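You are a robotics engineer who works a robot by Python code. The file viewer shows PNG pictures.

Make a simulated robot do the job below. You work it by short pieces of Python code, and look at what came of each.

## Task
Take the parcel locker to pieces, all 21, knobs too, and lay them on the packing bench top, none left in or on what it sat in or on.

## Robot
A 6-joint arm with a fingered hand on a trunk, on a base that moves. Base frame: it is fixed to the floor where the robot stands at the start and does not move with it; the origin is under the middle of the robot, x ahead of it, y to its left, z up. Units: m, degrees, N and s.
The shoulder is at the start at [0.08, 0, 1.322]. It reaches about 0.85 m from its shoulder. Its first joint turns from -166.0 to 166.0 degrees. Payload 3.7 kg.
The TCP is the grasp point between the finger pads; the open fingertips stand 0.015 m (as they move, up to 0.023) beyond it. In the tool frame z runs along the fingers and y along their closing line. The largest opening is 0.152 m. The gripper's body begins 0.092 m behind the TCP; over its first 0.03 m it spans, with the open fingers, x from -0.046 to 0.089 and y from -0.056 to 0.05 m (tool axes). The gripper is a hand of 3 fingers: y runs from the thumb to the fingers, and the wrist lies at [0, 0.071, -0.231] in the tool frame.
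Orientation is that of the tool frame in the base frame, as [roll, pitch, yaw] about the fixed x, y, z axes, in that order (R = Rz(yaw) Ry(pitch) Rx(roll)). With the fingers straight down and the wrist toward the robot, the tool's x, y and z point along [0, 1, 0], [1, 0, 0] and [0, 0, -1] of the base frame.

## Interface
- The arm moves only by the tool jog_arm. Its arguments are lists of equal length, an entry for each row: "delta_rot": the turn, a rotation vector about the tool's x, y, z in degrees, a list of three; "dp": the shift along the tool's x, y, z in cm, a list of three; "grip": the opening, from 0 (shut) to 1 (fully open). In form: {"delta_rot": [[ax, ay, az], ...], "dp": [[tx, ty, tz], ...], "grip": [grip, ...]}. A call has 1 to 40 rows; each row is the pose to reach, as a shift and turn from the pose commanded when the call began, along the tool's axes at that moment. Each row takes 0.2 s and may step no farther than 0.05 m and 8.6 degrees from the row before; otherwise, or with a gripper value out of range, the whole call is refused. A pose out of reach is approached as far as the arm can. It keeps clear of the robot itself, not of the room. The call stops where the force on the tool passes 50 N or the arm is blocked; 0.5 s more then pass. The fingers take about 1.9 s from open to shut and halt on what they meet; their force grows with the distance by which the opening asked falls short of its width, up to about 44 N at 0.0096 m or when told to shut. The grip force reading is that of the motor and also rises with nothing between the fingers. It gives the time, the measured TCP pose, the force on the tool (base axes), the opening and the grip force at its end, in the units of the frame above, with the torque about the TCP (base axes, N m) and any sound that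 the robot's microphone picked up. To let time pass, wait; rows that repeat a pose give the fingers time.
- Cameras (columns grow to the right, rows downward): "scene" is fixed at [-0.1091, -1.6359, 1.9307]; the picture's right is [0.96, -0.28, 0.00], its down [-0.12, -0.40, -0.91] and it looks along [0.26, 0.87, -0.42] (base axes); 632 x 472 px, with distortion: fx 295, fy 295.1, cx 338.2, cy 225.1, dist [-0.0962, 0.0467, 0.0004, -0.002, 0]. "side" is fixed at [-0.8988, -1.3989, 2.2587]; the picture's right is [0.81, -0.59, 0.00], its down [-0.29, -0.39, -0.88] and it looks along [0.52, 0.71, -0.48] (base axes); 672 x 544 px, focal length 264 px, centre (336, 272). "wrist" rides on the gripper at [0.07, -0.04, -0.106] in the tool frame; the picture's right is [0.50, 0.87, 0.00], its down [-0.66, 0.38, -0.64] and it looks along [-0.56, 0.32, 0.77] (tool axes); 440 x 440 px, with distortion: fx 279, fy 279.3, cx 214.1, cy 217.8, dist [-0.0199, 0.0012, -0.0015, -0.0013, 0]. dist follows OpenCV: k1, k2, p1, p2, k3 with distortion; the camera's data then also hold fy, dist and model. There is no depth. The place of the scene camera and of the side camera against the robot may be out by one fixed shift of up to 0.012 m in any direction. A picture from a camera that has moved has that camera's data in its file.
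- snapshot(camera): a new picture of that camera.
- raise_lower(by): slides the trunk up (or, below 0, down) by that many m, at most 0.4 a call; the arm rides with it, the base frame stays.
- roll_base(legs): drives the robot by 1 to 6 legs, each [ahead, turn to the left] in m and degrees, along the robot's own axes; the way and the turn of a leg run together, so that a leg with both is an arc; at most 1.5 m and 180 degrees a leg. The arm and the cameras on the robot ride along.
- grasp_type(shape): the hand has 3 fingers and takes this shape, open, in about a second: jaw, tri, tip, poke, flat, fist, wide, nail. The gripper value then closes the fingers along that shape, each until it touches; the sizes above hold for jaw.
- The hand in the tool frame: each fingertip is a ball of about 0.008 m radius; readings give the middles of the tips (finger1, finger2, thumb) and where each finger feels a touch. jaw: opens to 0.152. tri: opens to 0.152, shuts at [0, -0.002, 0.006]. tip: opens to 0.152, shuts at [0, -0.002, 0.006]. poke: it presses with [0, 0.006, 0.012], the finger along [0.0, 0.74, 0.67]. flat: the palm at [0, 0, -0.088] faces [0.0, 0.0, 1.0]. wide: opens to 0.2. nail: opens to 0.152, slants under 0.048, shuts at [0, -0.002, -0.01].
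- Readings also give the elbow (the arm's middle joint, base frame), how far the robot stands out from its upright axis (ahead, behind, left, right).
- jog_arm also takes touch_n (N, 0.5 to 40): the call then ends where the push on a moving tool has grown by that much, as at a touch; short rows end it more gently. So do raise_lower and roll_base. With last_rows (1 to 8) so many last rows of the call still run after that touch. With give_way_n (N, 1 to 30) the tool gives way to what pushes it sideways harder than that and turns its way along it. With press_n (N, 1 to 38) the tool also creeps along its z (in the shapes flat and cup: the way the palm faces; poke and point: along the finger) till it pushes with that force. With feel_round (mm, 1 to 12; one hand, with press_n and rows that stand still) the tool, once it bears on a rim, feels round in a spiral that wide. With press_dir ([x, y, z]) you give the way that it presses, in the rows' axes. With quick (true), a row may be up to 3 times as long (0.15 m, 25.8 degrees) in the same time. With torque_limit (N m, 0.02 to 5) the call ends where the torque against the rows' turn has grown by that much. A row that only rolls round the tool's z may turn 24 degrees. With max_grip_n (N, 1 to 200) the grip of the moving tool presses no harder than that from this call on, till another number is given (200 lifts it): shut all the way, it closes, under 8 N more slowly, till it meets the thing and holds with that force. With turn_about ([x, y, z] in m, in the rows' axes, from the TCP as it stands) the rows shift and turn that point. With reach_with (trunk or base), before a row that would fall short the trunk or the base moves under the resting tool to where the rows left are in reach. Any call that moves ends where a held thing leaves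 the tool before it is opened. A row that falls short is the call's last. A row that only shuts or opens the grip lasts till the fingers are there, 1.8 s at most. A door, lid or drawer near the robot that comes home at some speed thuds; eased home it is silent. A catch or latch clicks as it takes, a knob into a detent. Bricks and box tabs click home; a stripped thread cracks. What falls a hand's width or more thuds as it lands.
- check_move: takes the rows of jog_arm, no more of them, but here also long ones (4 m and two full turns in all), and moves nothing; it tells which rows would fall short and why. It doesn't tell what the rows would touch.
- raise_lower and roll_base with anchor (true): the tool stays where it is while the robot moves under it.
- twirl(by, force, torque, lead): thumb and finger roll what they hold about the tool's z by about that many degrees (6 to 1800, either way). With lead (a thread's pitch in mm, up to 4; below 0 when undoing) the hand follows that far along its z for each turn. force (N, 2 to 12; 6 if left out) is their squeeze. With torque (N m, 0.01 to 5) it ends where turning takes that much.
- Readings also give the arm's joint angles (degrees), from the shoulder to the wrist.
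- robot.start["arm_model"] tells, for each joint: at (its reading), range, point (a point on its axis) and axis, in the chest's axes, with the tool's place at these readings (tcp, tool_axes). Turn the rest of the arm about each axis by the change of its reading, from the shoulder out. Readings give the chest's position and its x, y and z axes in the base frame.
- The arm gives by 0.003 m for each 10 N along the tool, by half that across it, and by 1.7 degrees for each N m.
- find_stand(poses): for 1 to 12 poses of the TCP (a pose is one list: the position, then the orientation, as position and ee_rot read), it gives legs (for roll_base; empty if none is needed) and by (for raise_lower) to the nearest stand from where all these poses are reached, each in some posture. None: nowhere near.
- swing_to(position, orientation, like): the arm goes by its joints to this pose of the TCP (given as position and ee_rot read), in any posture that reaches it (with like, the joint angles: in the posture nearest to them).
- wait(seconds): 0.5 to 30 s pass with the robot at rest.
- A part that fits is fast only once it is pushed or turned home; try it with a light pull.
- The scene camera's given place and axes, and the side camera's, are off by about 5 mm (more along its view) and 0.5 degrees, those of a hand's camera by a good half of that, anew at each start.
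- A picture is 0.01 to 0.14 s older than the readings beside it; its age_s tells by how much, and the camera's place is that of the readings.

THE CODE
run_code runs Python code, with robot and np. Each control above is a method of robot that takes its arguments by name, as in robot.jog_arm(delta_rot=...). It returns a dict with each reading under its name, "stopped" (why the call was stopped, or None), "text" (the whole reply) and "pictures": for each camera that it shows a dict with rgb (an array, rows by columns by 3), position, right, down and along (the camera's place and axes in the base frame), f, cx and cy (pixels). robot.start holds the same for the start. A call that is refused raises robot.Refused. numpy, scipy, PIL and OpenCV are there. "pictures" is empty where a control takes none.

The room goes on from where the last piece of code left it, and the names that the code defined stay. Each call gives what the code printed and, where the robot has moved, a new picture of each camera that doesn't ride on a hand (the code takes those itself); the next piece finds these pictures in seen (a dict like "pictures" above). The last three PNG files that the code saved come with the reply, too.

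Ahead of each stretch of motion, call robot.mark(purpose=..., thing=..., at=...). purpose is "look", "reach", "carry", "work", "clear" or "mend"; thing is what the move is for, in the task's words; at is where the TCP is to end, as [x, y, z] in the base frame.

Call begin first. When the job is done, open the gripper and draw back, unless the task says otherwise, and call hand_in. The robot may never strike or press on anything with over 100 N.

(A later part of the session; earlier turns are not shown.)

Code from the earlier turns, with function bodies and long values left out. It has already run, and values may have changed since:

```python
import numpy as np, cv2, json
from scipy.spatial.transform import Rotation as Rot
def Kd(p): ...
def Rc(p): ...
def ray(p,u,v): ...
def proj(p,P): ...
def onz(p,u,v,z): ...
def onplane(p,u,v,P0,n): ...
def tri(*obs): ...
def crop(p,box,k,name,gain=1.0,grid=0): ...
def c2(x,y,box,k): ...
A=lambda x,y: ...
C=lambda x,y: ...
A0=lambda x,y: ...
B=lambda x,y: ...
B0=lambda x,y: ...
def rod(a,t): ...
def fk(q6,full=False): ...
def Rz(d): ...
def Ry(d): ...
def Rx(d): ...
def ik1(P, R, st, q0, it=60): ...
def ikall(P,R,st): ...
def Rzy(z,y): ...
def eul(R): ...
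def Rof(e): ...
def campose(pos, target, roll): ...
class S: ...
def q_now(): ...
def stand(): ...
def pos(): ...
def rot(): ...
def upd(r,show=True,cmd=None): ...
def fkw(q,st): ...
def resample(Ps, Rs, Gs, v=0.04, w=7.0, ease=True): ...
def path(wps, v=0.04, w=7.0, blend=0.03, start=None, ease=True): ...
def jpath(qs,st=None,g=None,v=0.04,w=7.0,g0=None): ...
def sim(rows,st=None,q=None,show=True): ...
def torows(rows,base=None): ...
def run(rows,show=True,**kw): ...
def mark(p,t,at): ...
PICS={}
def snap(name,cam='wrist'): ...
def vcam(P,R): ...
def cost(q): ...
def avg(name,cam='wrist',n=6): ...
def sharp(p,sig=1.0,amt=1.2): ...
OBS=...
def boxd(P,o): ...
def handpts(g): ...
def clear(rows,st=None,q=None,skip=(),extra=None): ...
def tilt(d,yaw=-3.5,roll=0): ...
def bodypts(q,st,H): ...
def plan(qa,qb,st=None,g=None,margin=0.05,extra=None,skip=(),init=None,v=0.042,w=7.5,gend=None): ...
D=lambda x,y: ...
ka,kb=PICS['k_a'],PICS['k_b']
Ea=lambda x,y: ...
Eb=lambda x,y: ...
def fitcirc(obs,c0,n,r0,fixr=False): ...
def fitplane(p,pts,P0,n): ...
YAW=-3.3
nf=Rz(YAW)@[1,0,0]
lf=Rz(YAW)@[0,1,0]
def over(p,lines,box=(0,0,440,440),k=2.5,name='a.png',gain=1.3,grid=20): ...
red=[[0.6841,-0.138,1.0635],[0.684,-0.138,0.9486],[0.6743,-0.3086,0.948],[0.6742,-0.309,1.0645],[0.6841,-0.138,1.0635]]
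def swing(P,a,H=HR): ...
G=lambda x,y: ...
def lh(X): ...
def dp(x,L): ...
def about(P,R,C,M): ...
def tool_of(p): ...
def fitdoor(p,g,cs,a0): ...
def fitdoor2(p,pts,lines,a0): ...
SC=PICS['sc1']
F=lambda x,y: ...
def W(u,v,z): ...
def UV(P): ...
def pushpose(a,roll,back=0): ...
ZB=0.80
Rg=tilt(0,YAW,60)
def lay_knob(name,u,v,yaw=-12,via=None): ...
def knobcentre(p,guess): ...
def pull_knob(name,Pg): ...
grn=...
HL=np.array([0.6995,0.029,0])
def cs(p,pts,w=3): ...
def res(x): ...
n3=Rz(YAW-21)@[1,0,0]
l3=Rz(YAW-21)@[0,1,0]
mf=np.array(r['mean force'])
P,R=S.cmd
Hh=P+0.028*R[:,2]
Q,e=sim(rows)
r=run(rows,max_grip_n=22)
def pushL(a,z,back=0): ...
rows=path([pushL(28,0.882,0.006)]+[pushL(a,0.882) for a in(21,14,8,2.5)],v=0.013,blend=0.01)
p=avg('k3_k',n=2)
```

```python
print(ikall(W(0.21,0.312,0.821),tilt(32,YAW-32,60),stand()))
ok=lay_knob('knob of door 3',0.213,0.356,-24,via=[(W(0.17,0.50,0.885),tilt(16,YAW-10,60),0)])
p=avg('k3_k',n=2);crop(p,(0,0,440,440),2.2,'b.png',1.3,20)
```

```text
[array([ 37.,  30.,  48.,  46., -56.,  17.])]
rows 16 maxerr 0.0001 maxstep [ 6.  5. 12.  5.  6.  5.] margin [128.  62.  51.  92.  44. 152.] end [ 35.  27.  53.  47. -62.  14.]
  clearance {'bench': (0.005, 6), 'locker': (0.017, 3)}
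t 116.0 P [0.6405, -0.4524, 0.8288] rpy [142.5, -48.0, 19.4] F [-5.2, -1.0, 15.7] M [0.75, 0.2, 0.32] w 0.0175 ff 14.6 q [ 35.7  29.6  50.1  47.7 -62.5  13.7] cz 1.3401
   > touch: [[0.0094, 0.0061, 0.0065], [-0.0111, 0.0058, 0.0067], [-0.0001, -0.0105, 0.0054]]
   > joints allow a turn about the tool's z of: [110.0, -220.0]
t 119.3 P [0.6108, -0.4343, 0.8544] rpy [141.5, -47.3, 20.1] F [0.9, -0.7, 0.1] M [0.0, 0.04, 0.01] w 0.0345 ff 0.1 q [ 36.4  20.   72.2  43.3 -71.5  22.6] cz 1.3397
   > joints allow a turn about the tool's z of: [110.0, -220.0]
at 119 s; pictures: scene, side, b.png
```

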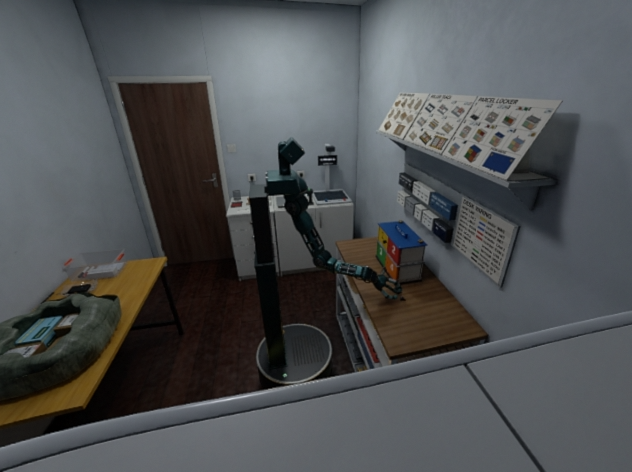

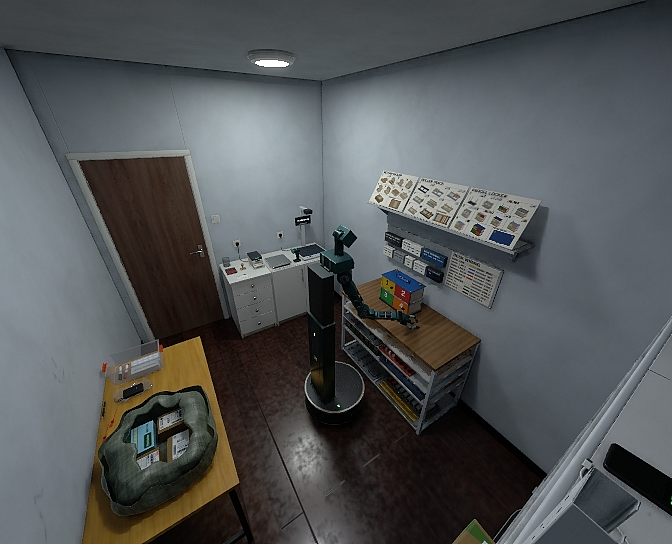

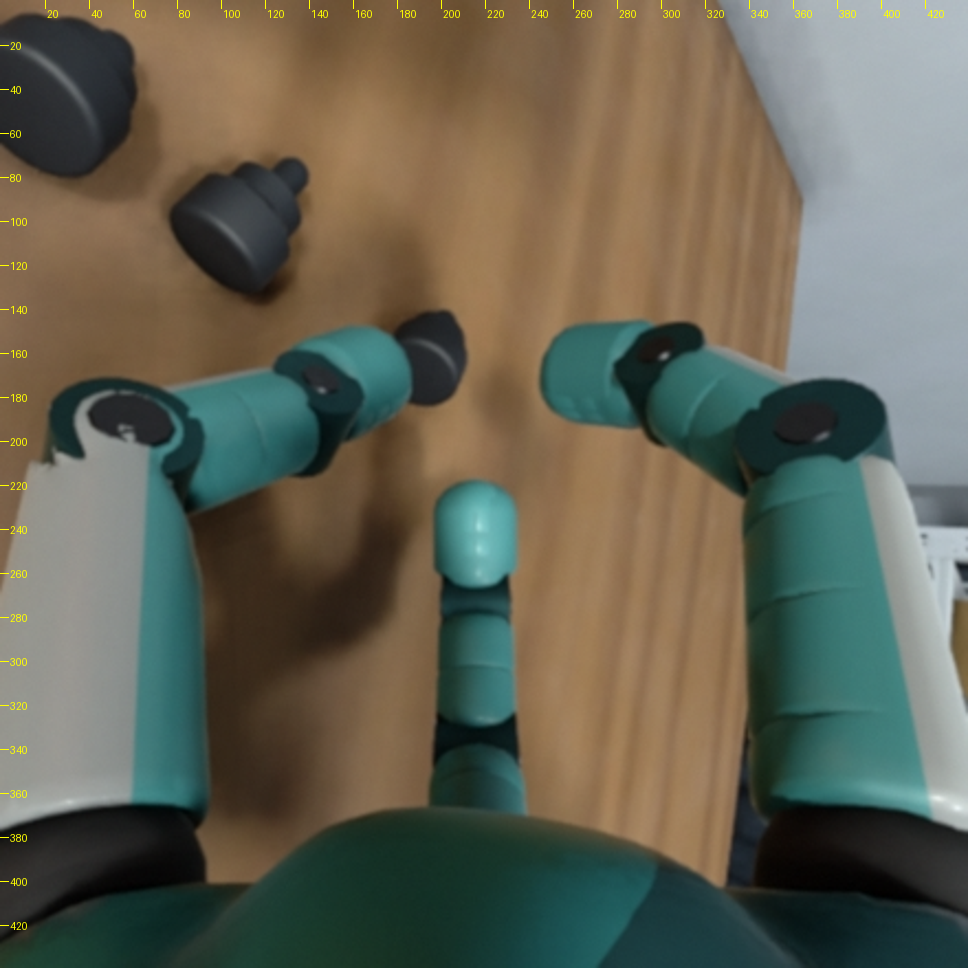

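```python
print(tri((PICS['k3_i'],*D(1018,168)),(kb,*Eb(725,190)),(PICS['k_k'],*D(667,232))))
K1=np.array([0.6695,-0.1042,1.0060]);g=0.036/0.152
mark('reach','knob of door 1',K1)
rows=path([(W(0.15,0.52,0.93),tilt(14,YAW-10,60),g),(K1-0.05*nf+[0,-0.02,-0.008],tilt(2,YAW,60),g),(K1-0.028*nf,Rg,g)],v=0.042)
clear(rows);ck=robot.check_move(**torows(rows))['text'];print(ck)
if ck.startswith('every'):
    run(rows);p=avg('k1_a',n=2);crop(sharp(p),(130,90,310,270),6,'a.png',1.5,10);print(proj(p,K1),S.r['fingertips'])
```

```text
(array([ 0.6695, -0.1046,  1.0068]), [0.0003, 0.0002, 0.0001])
rows 10 maxerr 0.0000 maxstep [6. 5. 9. 2. 5. 3.] margin [129.  62.  36. 113.  42. 150.] end [ -3.  -1. 108.  44. -49.  21.]
  clearance {'bench': (0.042, 3), 'locker': (0.022, 0)}
every row is in reach
fingertips at the last pose, as now bent (base frame): [[0.65, -0.103, 1.032], [0.649, -0.125, 0.993], [0.651, -0.081, 0.994]]
t 121.9 P [0.644, -0.103, 1.0064] rpy [89.9, -60.1, 86.5] F [0.0, -1.1, 0.0] M [0.01, 0.01, -0.02] w 0.0357 ff 0.1 q [ -2.3   0.9 105.8  44.7 -48.5  20.9] cz 1.3397
   > joints allow a turn about the tool's z of: [90.0, -230.0]
[[212.6001 174.0265]] [[0.0229, 0.0133, 0.0063], [-0.0218, 0.0137, 0.0064], [-0.0008, -0.0263, 0.0059]]
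at 122 s; pictures: scene, side, a.png
```

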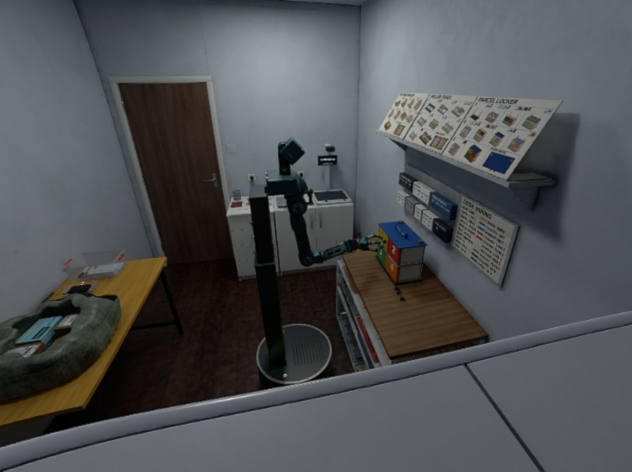

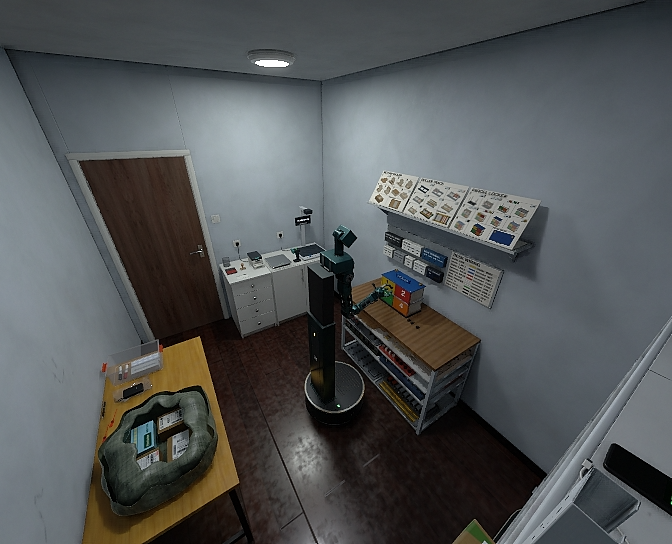

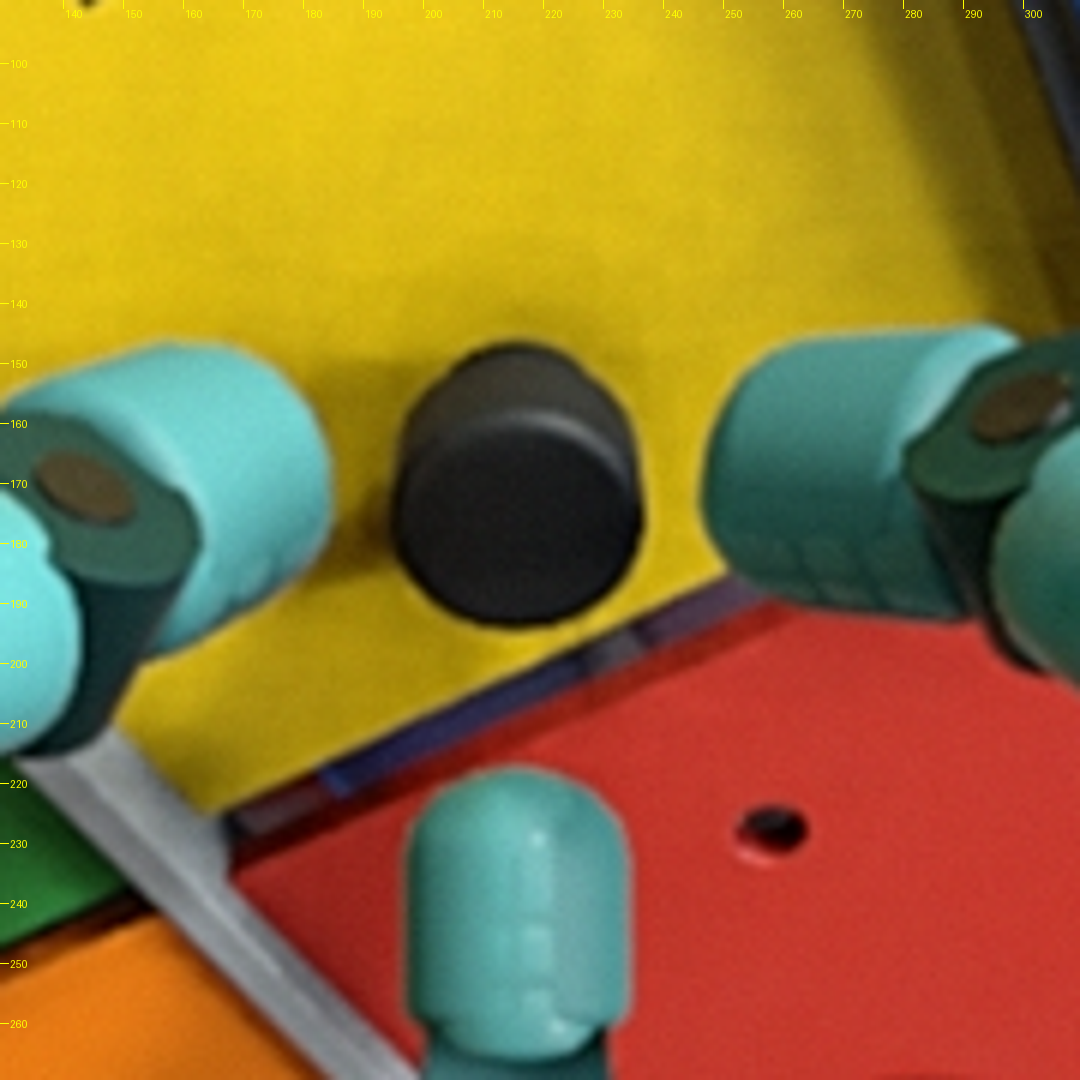

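```python
Pg=S.cmd[0]+0.028*nf+[0,0.0003,0.0003]
ok=pull_knob('knob of door 1',Pg)
ylw=grn+[0,0,0.1242]
p=avg('k1_c',n=2);over(p,[ylw,red],gain=1.5)
```

```text
t 124.2 P [0.6717, -0.105, 1.0059] rpy [90.1, -60.1, 86.4] F [-0.9, 0.8, -0.2] M [0.0, 0.01, 0.01] w 0.0215 ff 14.6 q [ -2.    5.5 100.4  45.4 -48.2  19.9] cz 1.3397
   > mean force: [0.0, -0.17, -0.02]
   > touch: [[0.0092, 0.0061, 0.0044], [-0.011, 0.0058, 0.0066], [0.0, -0.0107, 0.0064]]
   > joints allow a turn about the tool's z of: [90.0, -230.0]
[[0.0152, 0.0089, 0.0046], [-0.0157, 0.0097, 0.0046], [-0.0005, -0.0168, 0.0044]]
t 125.4 P [0.6527, -0.1035, 1.0055] rpy [90.1, -60.1, 86.4] F [-0.3, 0.2, 0.0] M [0.01, -0.01, -0.02] w 0.0214 ff 14.8 q [ -2.3   2.2 104.3  44.8 -48.5  20.8] cz 1.3397
   > touch: [[0.0104, 0.0063, 0.0049], [-0.0102, 0.006, 0.0055], [-0.0007, -0.0106, 0.0059]]
   > joints allow a turn about the tool's z of: [90.0, -230.0]
   > heard: pop
at 125 s; pictures: scene, side, a.png
```

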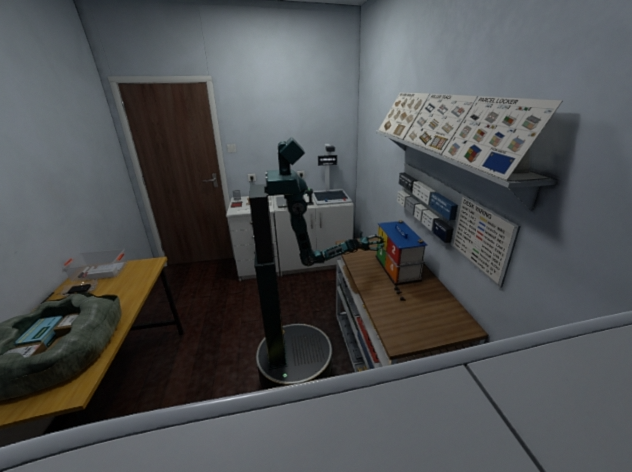

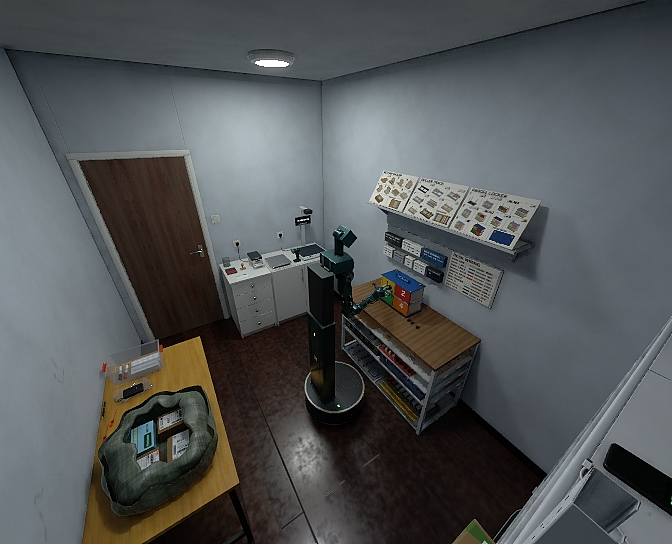

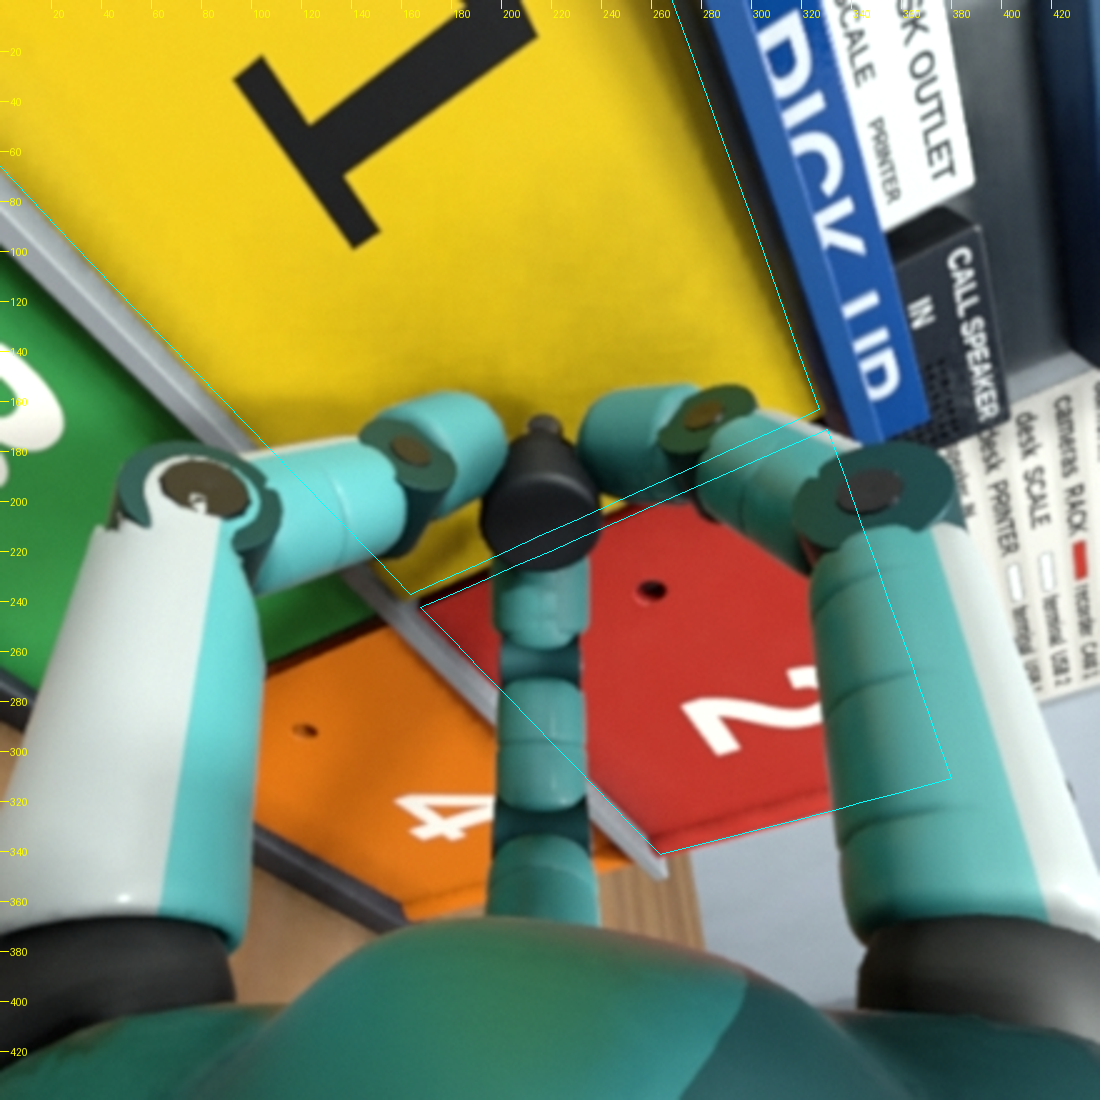

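```python
ok=lay_knob('knob of door 1',0.208,0.885,8,via=[(W(0.165,0.79,0.93),tilt(16,YAW+4,60),0)])
p=avg('k1_k',n=2);crop(p,(0,0,440,440),2.2,'b.png',1.3,20)
```

```text
rows 12 maxerr 0.0001 maxstep [ 5.  5. 12.  5.  4.  7.] margin [138.  61.  35. 120.  59. 120.] end [-25.  20.  65.  32. -48.  45.]
  clearance {'bench': (0.005, 6), 'locker': (0.018, 3)}
t 128.3 P [0.6661, 0.0792, 0.8206] rpy [141.1, -47.4, 52.1] F [-0.6, -0.3, 0.6] M [0.01, -0.01, 0.01] w 0.0211 ff 14.8 q [-24.5  21.2  63.   33.  -46.8  43.6] cz 1.3397
   > touch: [[0.0096, 0.0064, 0.0054], [-0.01, 0.0063, 0.0059], [-0.0005, -0.0119, 0.0062]]
   > joints allow a turn about the tool's z of: [50.0, -260.0]
t 130.6 P [0.6325, 0.0779, 0.8553] rpy [141.0, -47.2, 52.2] F [0.8, 0.5, 0.3] M [0.0, 0.03, 0.0] w 0.0342 ff 0.1 q [-26.1  14.1  81.3  27.3 -55.8  52.6] cz 1.3397
   > joints allow a turn about the tool's z of: [60.0, -270.0]
at 131 s; pictures: scene, side, b.png
```

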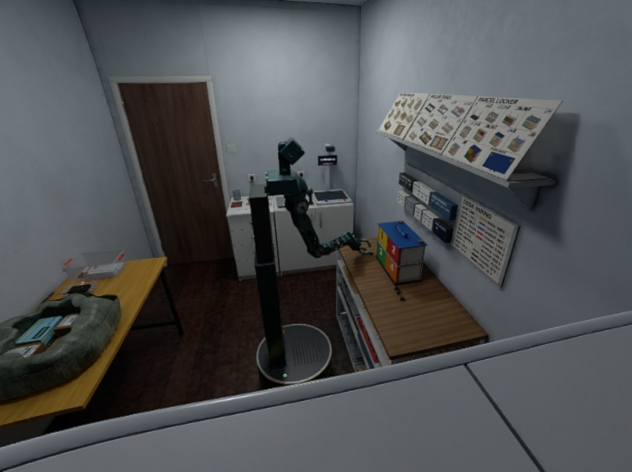

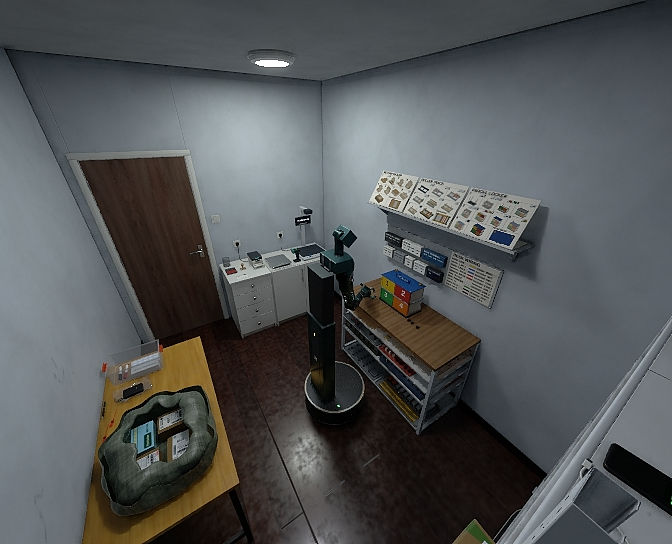

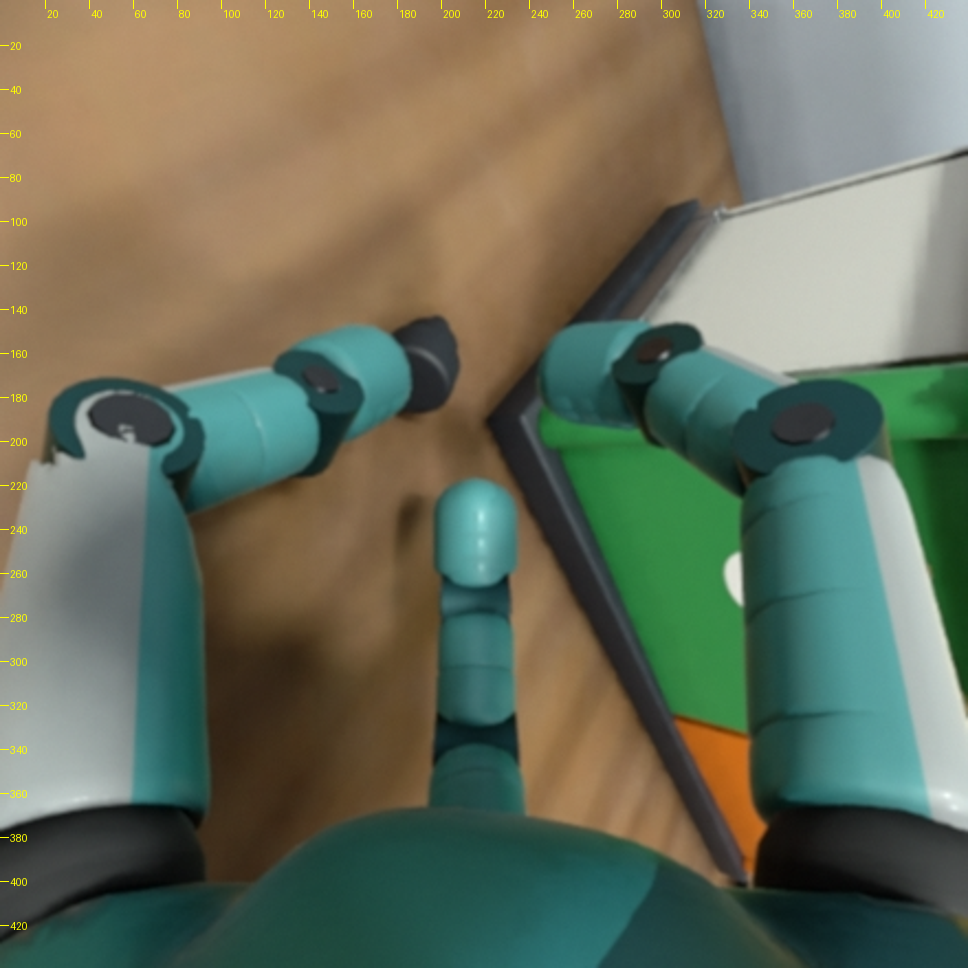

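```python
p=PICS['k1_k'];E=lambda x,y:(x/2.2-.5,y/2.2-.5)
print('knob1',UV(onz(p,192,165,ZB+0.0115)),'base FL',UV(onz(p,*E(487,421),ZB)),'base BL',UV(onz(p,*E(668,209),ZB)),'back edge',UV(onz(p,*E(697,0),ZB)))
print('nutR',tri((ka,132.5,123.5),(SC,*C(780,436))), UV(onz(ka,132.5,123.5,1.080)))
def stand_uv(u,v,cz,h=0): P=W(u,v,0);return (P[0],P[1],YAW+h,cz)
def Rdown(a): return Rzy([0,0,-1],Rz(YAW+a)@[1,0,0])
def Rlay(t,yaw=0): return tilt(t,YAW+yaw,180)
def show(n,P,R,st): print('  ',n,[o.astype(int).tolist() for o in ikall(P,R,st)])
for vs in(0.72,):
  for cz in(1.30,1.15):
    st=stand_uv(-0.295,vs,cz);print(vs,cz)
    for n,u,v in[('r1 Lout',0.42,1.075),('r1 Lin',0.42,0.94),('r2 Lout',0.29,1.075),('r2 Lin',0.29,0.94),('r3 L',0.145,1.04),('r4 L',0.015,1.04),('r1 B',0.42,0.315),('r2 B',0.29,0.315)]:
        show(n,W(u,v,0.825),Rlay(50),st)
  st=stand_uv(-0.295,vs,1.30)
  for n,u,v,z,a in[('back',0.405,0.67,1.06,180),('doorL',0.245,0.76,1.06,180),('doorL',0.245,0.76,1.06,0),('doorR',0.245,0.585,1.06,180),('doorR',0.245,0.585,1.06,0),('SL',0.33,0.838,1.06,90),('SL',0.33,0.838,1.06,-90),('SM',0.33,0.67,1.06,90),('SM',0.33,0.67,1.06,-90),('SR',0.33,0.503,1.06,90),('SR',0.33,0.503,1.06,-90)]:
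    show(n+str(a),W(u,v,z),Rdown(a),st)
```

```text
knob1 [0.2119 0.886  0.8115] base FL [0.2349 0.8487 0.8   ] base BL [0.4235 0.8482 0.8   ] back edge [0.5362 0.9252 0.8   ]
nutR (array([ 0.809 , -0.2813,  1.0924]), [0.0085, 0.0085]) [0.4452 0.4933 1.08  ]
0.72 1.3
   r1 Lout []
   r1 Lin [[-27, 39, 37, -96, -27, -78], [-27, 39, 37, 84, 27, 102]]
   r2 Lout [[-50, 33, 49, -84, -49, -87], [-50, 33, 49, 96, 49, 93]]
   r2 Lin [[-36, 13, 81, -69, -38, -109], [-36, 13, 81, 111, 38, 71]]
   r3 L [[-64, 10, 85, -77, -65, -100]]
   r4 L [[-85, 4, 93, -79, -86, -97]]
   r1 B []
   r2 B []
0.72 1.15
   r1 Lout [[-39, 54, 39, -71, -41, -107], [-39, 54, 39, 109, 41, 73]]
   r1 Lin [[-27, 36, 75, -43, -41, -140], [-27, 36, 75, 137, 41, 40]]
   r2 Lout [[-50, 33, 82, -61, -59, -126]]
   r2 Lin [[-36, 18, 107, -44, -56, -144]]
   r3 L [[-64, 15, 111, -66, -76, -132]]
   r4 L [[-85, 10, 118, -79, -92, -129]]
   r1 B []
   r2 B [[53, 40, 68, 66, -59, 117]]
   back180 []
   doorL180 []
   doorL0 []
   doorR180 [[19, 43, 109, 13, -113, 170]]
   doorR0 []
   SL90 []
   SL-90 [[-5, 61, 65, 45, -114, 118]]
   SM90 []
   SM-90 []
   SR90 [[15, 64, 57, -40, -105, -122]]
   SR-90 []
at 131 s; pictures: none, as the robot has not moved
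```

```python
def best(P,R,u,v,czs=np.arange(1.0,1.48,0.04),sign=0,h=0):
    out=[]
    for cz in czs:
        st=stand_uv(u,v,cz,h);d=np.array(P)-[st[0],st[1],0];a=-(np.degrees(np.arctan2(d[1],d[0]))-st[2])
        for s_ in((1,-1) if sign==0 else (sign,)):
            q,e=ik1(P,R,st,[a,45,70,30*s_,-80,130*s_],25)
            if e<1e-3 and q[4]<0:
                m=min(q[4]+115,172-abs(q[5]),q[2]-15,q[1]+22,147-q[2]);out.append((m,cz,q))
    if not out:return '-'
    m,cz,q=max(out,key=lambda t:t[0]);ok=[o[1] for o in out if o[0]>3]
    return 'm%.0f cz%.2f [%s] q%s'%(m,cz,('%.2f-%.2f'%(min(ok),max(ok)) if ok else ''),q.round().astype(int).tolist())
def Rpick(a,pu=0,pv=0): return Rz(YAW)@Ry(-pu)@Rx(pv)@Rz(-YAW)@Rdown(a)
for ub,vs in((-0.295,0.72),(-0.295,0.78)):
    print('stand',ub,vs)
    for n,u,v,z,a,pu,pv in[('back',0.405,0.66,1.06,180,0,0),('back',0.405,0.62,1.06,180,0,-10),('doorL',0.245,0.78,1.06,180,0,0),('doorL',0.245,0.77,1.06,195,0,0),('doorL',0.245,0.77,1.06,165,0,0),('doorR',0.245,0.585,1.06,180,0,0),('doorR',0.245,0.585,1.06,150,0,0),('SL',0.33,0.838,1.06,90,0,0),('SL',0.33,0.838,1.06,90,15,0),('SM',0.33,0.67,1.06,90,0,0),('SM',0.33,0.67,1.06,90,15,0),('SR',0.33,0.503,1.06,90,0,0),('roof',0.325,0.67,1.1,180,0,0)]:
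        print('  ',n,a,pu,pv,best(W(u,v,z),Rpick(a,pu,pv),ub,vs))
    for n,v in(('nutL',0.82),('nutR',0.52)):
        for cz in(1.34,1.40):
            st=stand_uv(ub,vs,cz);ok=[]
            for a in range(60,301,5):
                s_=1 if a>180 else -1
                if any(ik1(W(0.391,v,1.085),Rdown(a),st,[0,65,50,20*t,-85,150*t],25)[1]<1e-3 for t in(s_,-s_)):ok.append(a)
            print('  ',n,cz,ok)
```

```text
stand -0.295 0.72
   back 180 0 0 -
   back 180 0 -10 m3 cz1.12 [1.08-1.24] q[6, 85, 50, -4, -94, 169]
   doorL 180 0 0 -
   doorL 195 0 0 -
   doorL 165 0 0 m11 cz1.44 [1.36-1.44] q[-10, 25, 106, -16, -93, -161]
   doorR 180 0 0 m7 cz1.44 [1.36-1.44] q[19, 27, 102, 12, -91, 165]
   doorR 150 0 0 m4 cz1.44 [1.40-1.44] q[14, 27, 102, -10, -90, -168]
   SL 90 0 0 m8 cz1.44 [1.44-1.44] q[-19, 60, 36, -39, -107, -79]
   SL 90 15 0 m7 cz1.44 [1.44-1.44] q[-21, 44, 67, -45, -108, -79]
   SM 90 0 0 m11 cz1.44 [1.40-1.44] q[-2, 50, 57, -41, -104, -99]
   SM 90 15 0 m14 cz1.44 [1.36-1.44] q[-2, 38, 80, -42, -101, -97]
   SR 90 0 0 m26 cz1.44 [1.08-1.44] q[15, 55, 46, -38, -89, -109]
   roof 180 0 0 -
   nutL 1.34 [110, 115, 120, 125, 130, 135, 140, 145, 150, 155, 160, 165, 170, 175, 180, 200, 205, 210, 215, 220, 225, 230, 235, 240, 245, 250, 255, 260, 265, 270]
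   nutL 1.4 [115, 120, 125, 130, 135, 140, 145, 150, 155, 160, 165, 170, 175, 180, 200, 205, 210, 215, 220, 225, 230, 235, 240, 245, 250, 255, 260, 265]
   nutR 1.34 [100, 105, 110, 115, 120, 125, 130, 135, 140, 145, 150, 170, 175, 180, 185, 190, 195, 200, 205, 210, 215, 220]
   nutR 1.4 [105, 110, 115, 120, 125, 130, 135, 140, 145, 150, 170, 175, 180, 185, 190, 195, 200, 205, 210, 215]
stand -0.295 0.78
   back 180 0 0 m6 cz1.44 [1.36-1.44] q[12, 55, 47, 9, -63, 166]
   back 180 0 -10 m8 cz1.44 [1.08-1.44] q[12, 55, 46, 0, -60, 164]
   doorL 180 0 0 -
   doorL 195 0 0 m6 cz1.44 [1.36-1.44] q[4, 24, 107, 12, -93, 166]
   doorL 165 0 0 m4 cz1.44 [1.44-1.44] q[-1, 24, 107, -10, -93, -168]
   doorR 180 0 0 m13 cz1.44 [1.32-1.44] q[27, 31, 96, 17, -89, 159]
   doorR 150 0 0 -
   SL 90 0 0 m7 cz1.44 [1.44-1.44] q[-13, 54, 49, -41, -108, -88]
   SL 90 15 0 m8 cz1.44 [1.40-1.44] q[-15, 41, 74, -45, -107, -86]
   SM 90 0 0 m15 cz1.44 [1.36-1.44] q[4, 50, 56, -41, -100, -104]
   SM 90 15 0 m18 cz1.44 [1.32-1.44] q[5, 38, 79, -39, -97, -101]
   SR 90 0 0 m24 cz1.36 [1.16-1.44] q[21, 64, 44, -37, -91, -117]
   roof 180 0 0 m3 cz1.44 [] q[13, 41, 85, 8, -87, 169]
   nutL 1.34 [100, 105, 110, 115, 120, 125, 130, 135, 140, 145, 150, 155, 160, 165, 170, 175, 195, 200, 205, 210, 215, 220, 225, 230, 235, 240, 245, 250, 255, 260, 265, 270]
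   nutL 1.4 [105, 110, 115, 120, 125, 130, 135, 140, 145, 150, 155, 160, 165, 170, 175, 195, 200, 205, 210, 215, 220, 225, 230, 235, 240, 245, 250, 255, 260, 265]
   nutR 1.34 [120, 125, 130, 135, 140, 145, 165, 170, 175, 180, 185, 190, 195]
   nutR 1.4 [125, 130, 135, 140, 145, 150, 165, 170, 175, 180, 185, 190]
at 131 s; pictures: none, as the robot has not moved
```

```python
print('outlet',UV(tri((ka,*D(558,259)),(kb,*D(708,348)))[0]),UV(tri((ka,*D(672,66)),(kb,*D(833,182)))[0]),'terminal',UV(tri((ka,*D(777,290)),(kb,*D(903,378)))[0]),UV(tri((ka,*D(605,507)),(kb,*D(724,560)))[0]),'poster',UV(tri((ka,*D(638,518)),(kb,*D(745,570)))[0]))
print('sign R top',UV(tri((ka,*D(402,264)),(PICS['k1_c'],*D(929,420)))[0]))
stA=stand_uv(-0.295,0.71,stand()[3]);print(stA)
qn=ik1(W(0.33,0.81,1.17),Rpick(135,12,0),stA,[-15,60,60,-30,-90,-130]);print(qn)
OBS['boxes']=(tuple(W(0.53,0.62,0)[:2]),YAW,0.04,0.32,1.10,1.45)
OBS['wall']=(tuple(W(0.65,0.6,0)[:2]),YAW,0.10,2,0,3)
rows=plan(q_now(),qn[0],margin=0.06,gend=0.04/0.152)
Q=clear(rows);print(np.array([UV(r[0]) for r in rows])[::2]);print(robot.check_move(**torows(rows))['text'])
```

```text
outlet [0.4898 0.5826 1.1974] [0.4994 0.7098 1.1999] terminal [0.4874 0.6403 1.3391] [0.4828 0.4295 1.3372] poster [0.5136 0.4138 1.3859]
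sign R top [0.3281 0.5872 1.1079]
(np.float64(0.1523596232401545), np.float64(-0.06619592225096771), -3.3, 1.3397)
(array([ -18.4871,   56.6735,   91.4396,  -41.241 , -109.2497, -141.3335]), np.float64(6.778861808632474e-05))
rows 29 maxerr 0.0002 maxstep [1. 4. 5. 3. 3. 9.] margin [133.  67.  25. 123.   4.  31.] end [ -18.   57.   91.  -41. -109. -141.]
  clearance {'bench': (0.036, 6), 'locker': (0.039, 0)}
[[0.1802 0.8794 0.8602]
 [0.1657 0.8885 0.8783]
 [0.1516 0.8972 0.8989]
 [0.1402 0.9057 0.9237]
 [0.1328 0.9135 0.9534]
 [0.1297 0.9198 0.9877]
 [0.1308 0.9232 1.0257]
 [0.1358 0.9218 1.0661]
 [0.1448 0.9138 1.1071]
 [0.1577 0.8969 1.1457]
 [0.1738 0.87   1.1768]
 [0.1911 0.8345 1.1933]
 [0.206  0.7947 1.1926]
 [0.2157 0.7533 1.1801]
 [0.2185 0.7234 1.17  ]]
would fall short: row 27 (row 27: joint 5 at its end (1 is at the shoulder); short by 0.021 m and 342.0 degrees; another posture of the arm reaches the last pose; with reach_with the robot looks for a place from which the rows are in reach)
fingertips at the last pose, as now bent (base frame): [[0.645, -0.088, 1.159], [0.677, -0.059, 1.166], [0.685, -0.102, 1.168]]
at 131 s; pictures: scene, side
```

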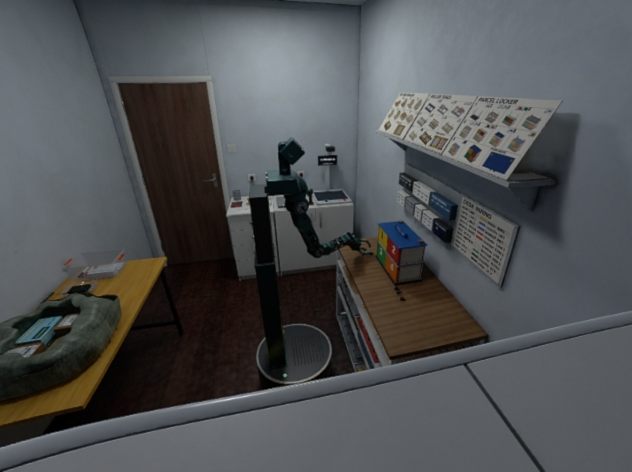

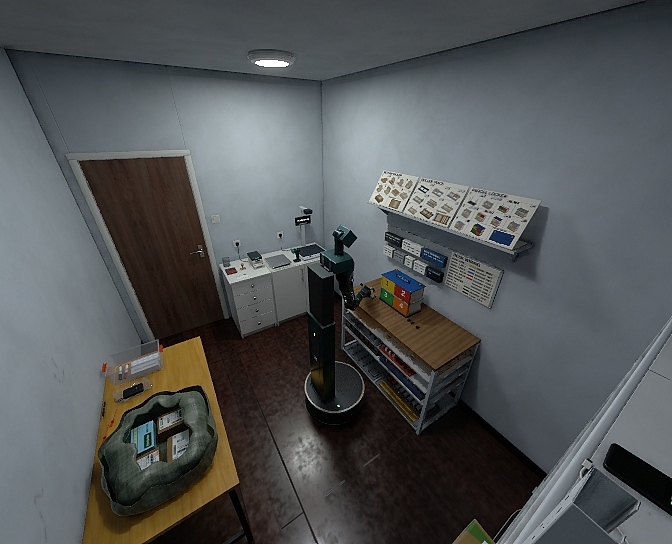

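```python
def torows(rows,base=None):
    P0,R0=base or S.cmd;rv=[];prev=np.zeros(3)
    for P,R,g in rows:
        r=Rot.from_matrix(R0.T@R).as_rotvec(degrees=True);n=np.linalg.norm(r)
        if n>1e-6:
            r2=r-360*r/n
            if np.linalg.norm(r2-prev)<np.linalg.norm(r-prev):r=r2
        rv.append(r.tolist());prev=r
    return dict(delta_rot=rv,dp=[(100*R0.T@(P-P0)).tolist() for P,R,g in rows],grip=[float(np.clip(g,0,1)) for P,R,g in rows])
def check(rows):
    t=robot.check_move(**torows(rows[:40]))['text'];ok=t.startswith('every')
    if not ok:print(t.split('\n')[0])
    return ok
OBS['boxes']=(tuple(W(0.523,0.65,0)[:2]),YAW,0.04,0.32,1.10,1.45)
if check(rows):
    mark('reach','left nut',W(0.391,0.82,1.085))
    run(rows);avg('n_a',n=2)
    x,y,h,_=stand();d=np.array(stA[:2])-[x,y];a=np.degrees(np.arctan2(d[1],d[0]))
    upd(robot.roll_base(legs=[[0,float(a-h)],[float(np.linalg.norm(d)),0],[0,float(YAW-a)]]));print(stand(),UV(np.r_[stand()[:2],0]),UV(pos()))
    avg('n_b',n=2)
    roof=[W(0.232,0.492,1.073),W(0.418,0.492,1.073),W(0.418,0.849,1.073),W(0.232,0.849,1.073),W(0.232,0.492,1.073)]
    over(PICS['n_a'],[roof],name='a.png');over(PICS['n_b'],[roof,W(0.391,0.82,1.085)],name='b.png')
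```

```text
t 136.8 P [0.6657, -0.0836, 1.1698] rpy [-171.5, 8.4, -138.2] F [0.7, 0.6, 0.0] M [-0.02, 0.01, -0.02] w 0.0394 ff 0.0 q [ -17.5   57.4   89.4  -40.5 -108.1 -140.7] cz 1.3397
   > joints allow a turn about the tool's z of: [20.0, -40.0]
t 141.7 P [0.7809, 0.0032, 1.1709] rpy [-171.4, 8.6, -137.1] F [-0.4, 0.5, 0.8] M [-0.04, -0.05, -0.01] w 0.0394 ff 0.1 q [ -17.7   57.3   89.6  -40.6 -108.1 -140.5] cz 1.3396
(0.1457, -0.0617, -2.2, 1.3396) [-0.3019  0.7141  0.    ] [0.3285 0.8155 1.1709]
at 142 s; pictures: scene, side, a.png, b.png
```

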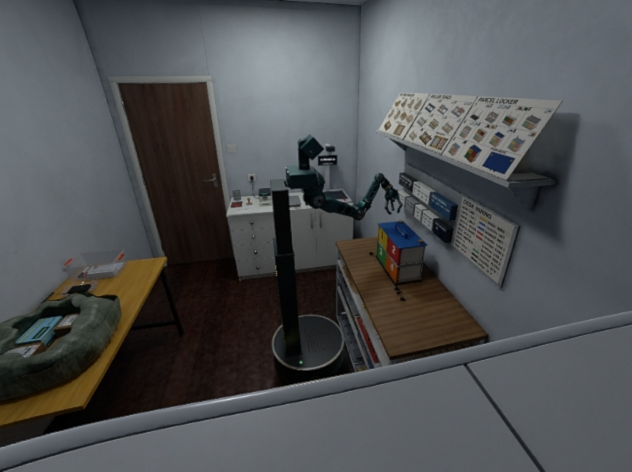

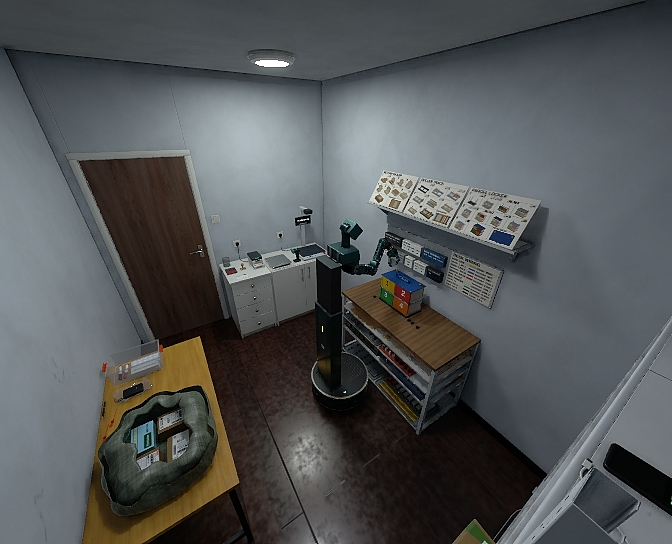

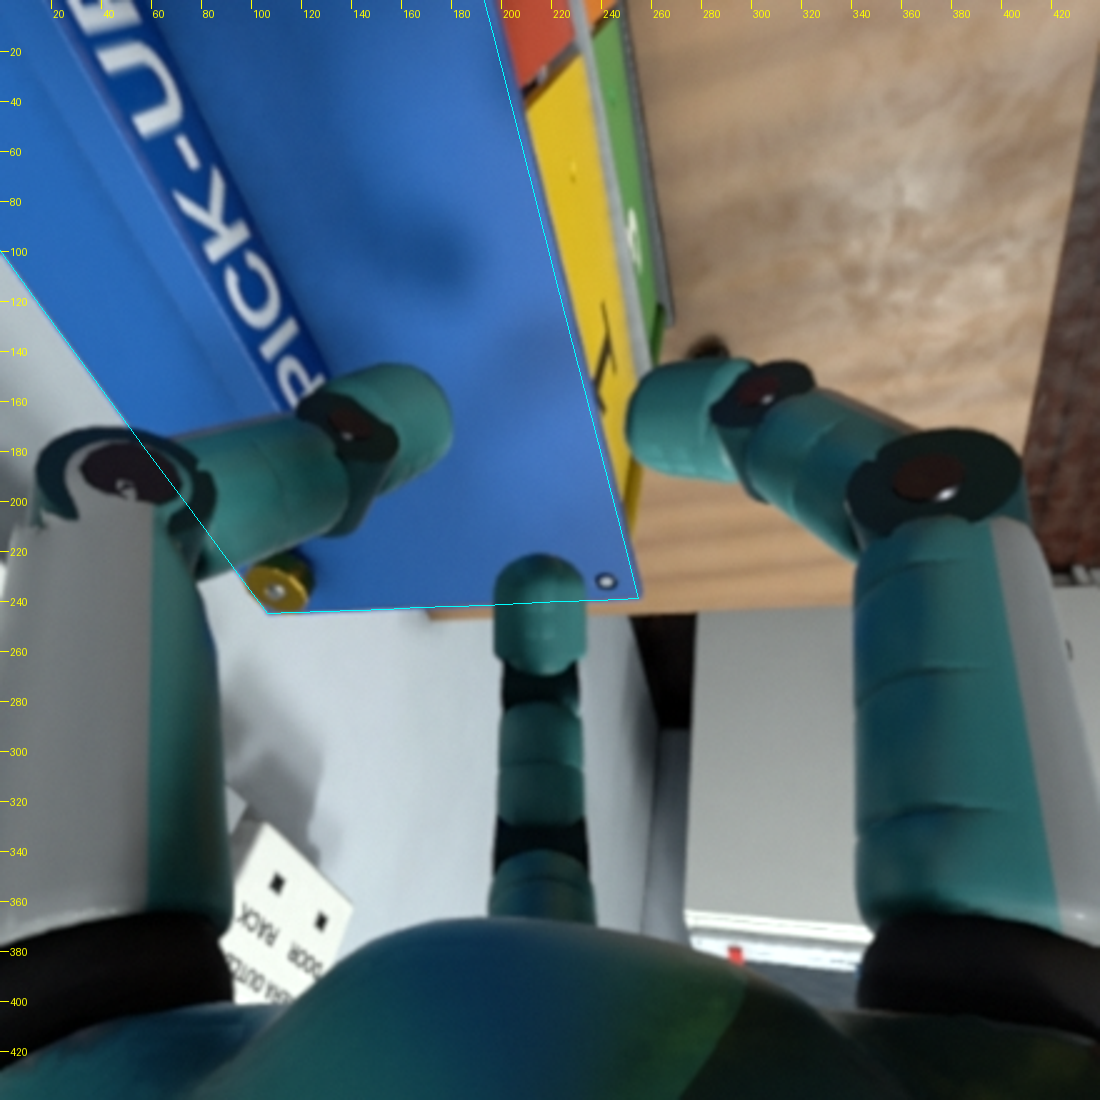

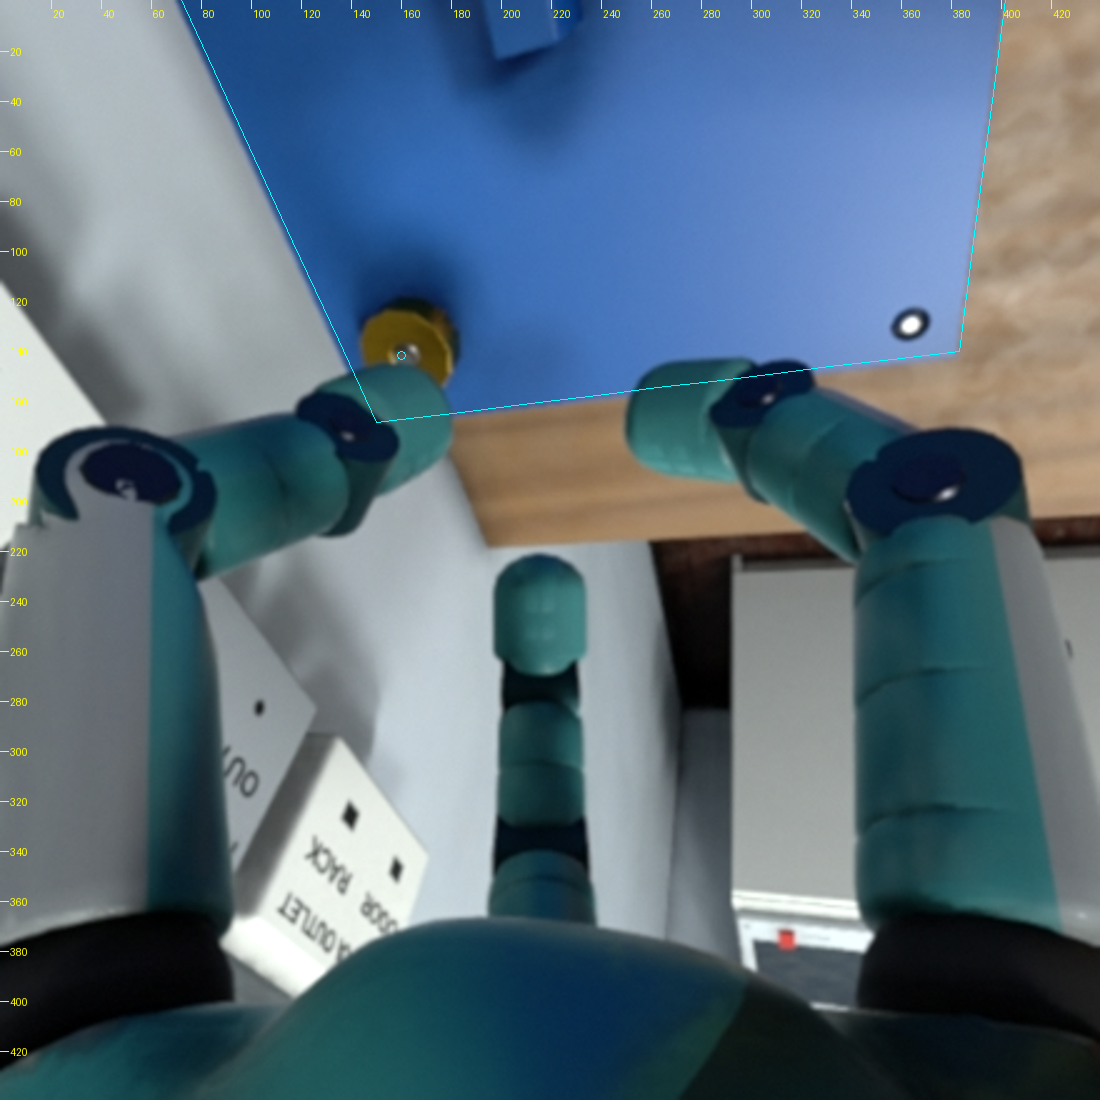

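```python
na,nb=PICS['n_a'],PICS['n_b']
t=tri((na,*D(275,592)),(nb,*D(405,357)));print('nut rod',t,UV(t[0]))
t=tri((na,*D(606,581)),(nb,*D(910,324)));print('front rod',t,UV(t[0]))
t=tri((na,*D(430,618)),(nb,*D(488,547)));print('bench BL',t,UV(t[0]),UV(onz(na,*D(430,618),ZB)),UV(onz(nb,*D(488,547),ZB)))
print('left edge',UV(onz(nb,*D(1099,515),ZB)),UV(onz(na,*D(850,604),ZB)),'front edge',UV(onz(na,*D(1099,35),ZB)),UV(onz(na,*D(1024,430),ZB)))
print('sign top L',UV(onz(nb,*D(495,60),1.108)),UV(onz(nb,*D(560,41),1.108)),'sign edges',UV(onz(na,*D(50,0),1.108)),UV(onz(na,*D(283,410),1.108)),'foot',UV(onz(na,*D(155,0),1.073)),UV(onz(na,*D(331,372),1.073)))
crop(sharp(nb),(130,105,200,170),14,'a.png',1.5,10);crop(sharp(na),(85,210,135,255),18,'b.png',1.5,10);crop(sharp(na),(0,0,160,190),6,'c.png',1.5,10)
```

```text
nut rod (array([0.841 , 0.0044, 1.0873]), [0.0005, 0.0005]) [0.3884 0.8201 1.0873]
front rod (array([0.6984, 0.0331, 1.07  ]), [0.0003, 0.0003]) [0.2444 0.8406 1.07  ]
bench BL (array([1.0199, 0.3297, 0.7936]), [0.0008, 0.0008]) [0.5483 1.1552 0.7936] [0.5437 1.1475 0.8   ] [0.5445 1.1504 0.8   ]
left edge [0.0463 1.1532 0.8   ] [0.1181 1.1497 0.8   ] front edge [0.0058 0.7437 0.8   ] [0.0063 0.9782 0.8   ]
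sign top L [0.3324 0.7515 1.108 ] [0.3187 0.7515 1.108 ] sign edges [0.3149 0.6223 1.108 ] [0.3149 0.725  1.108 ] foot [0.3151 0.6256 1.073 ] [0.3179 0.7309 1.073 ]
at 142 s; pictures: a.png, b.png, c.png
```

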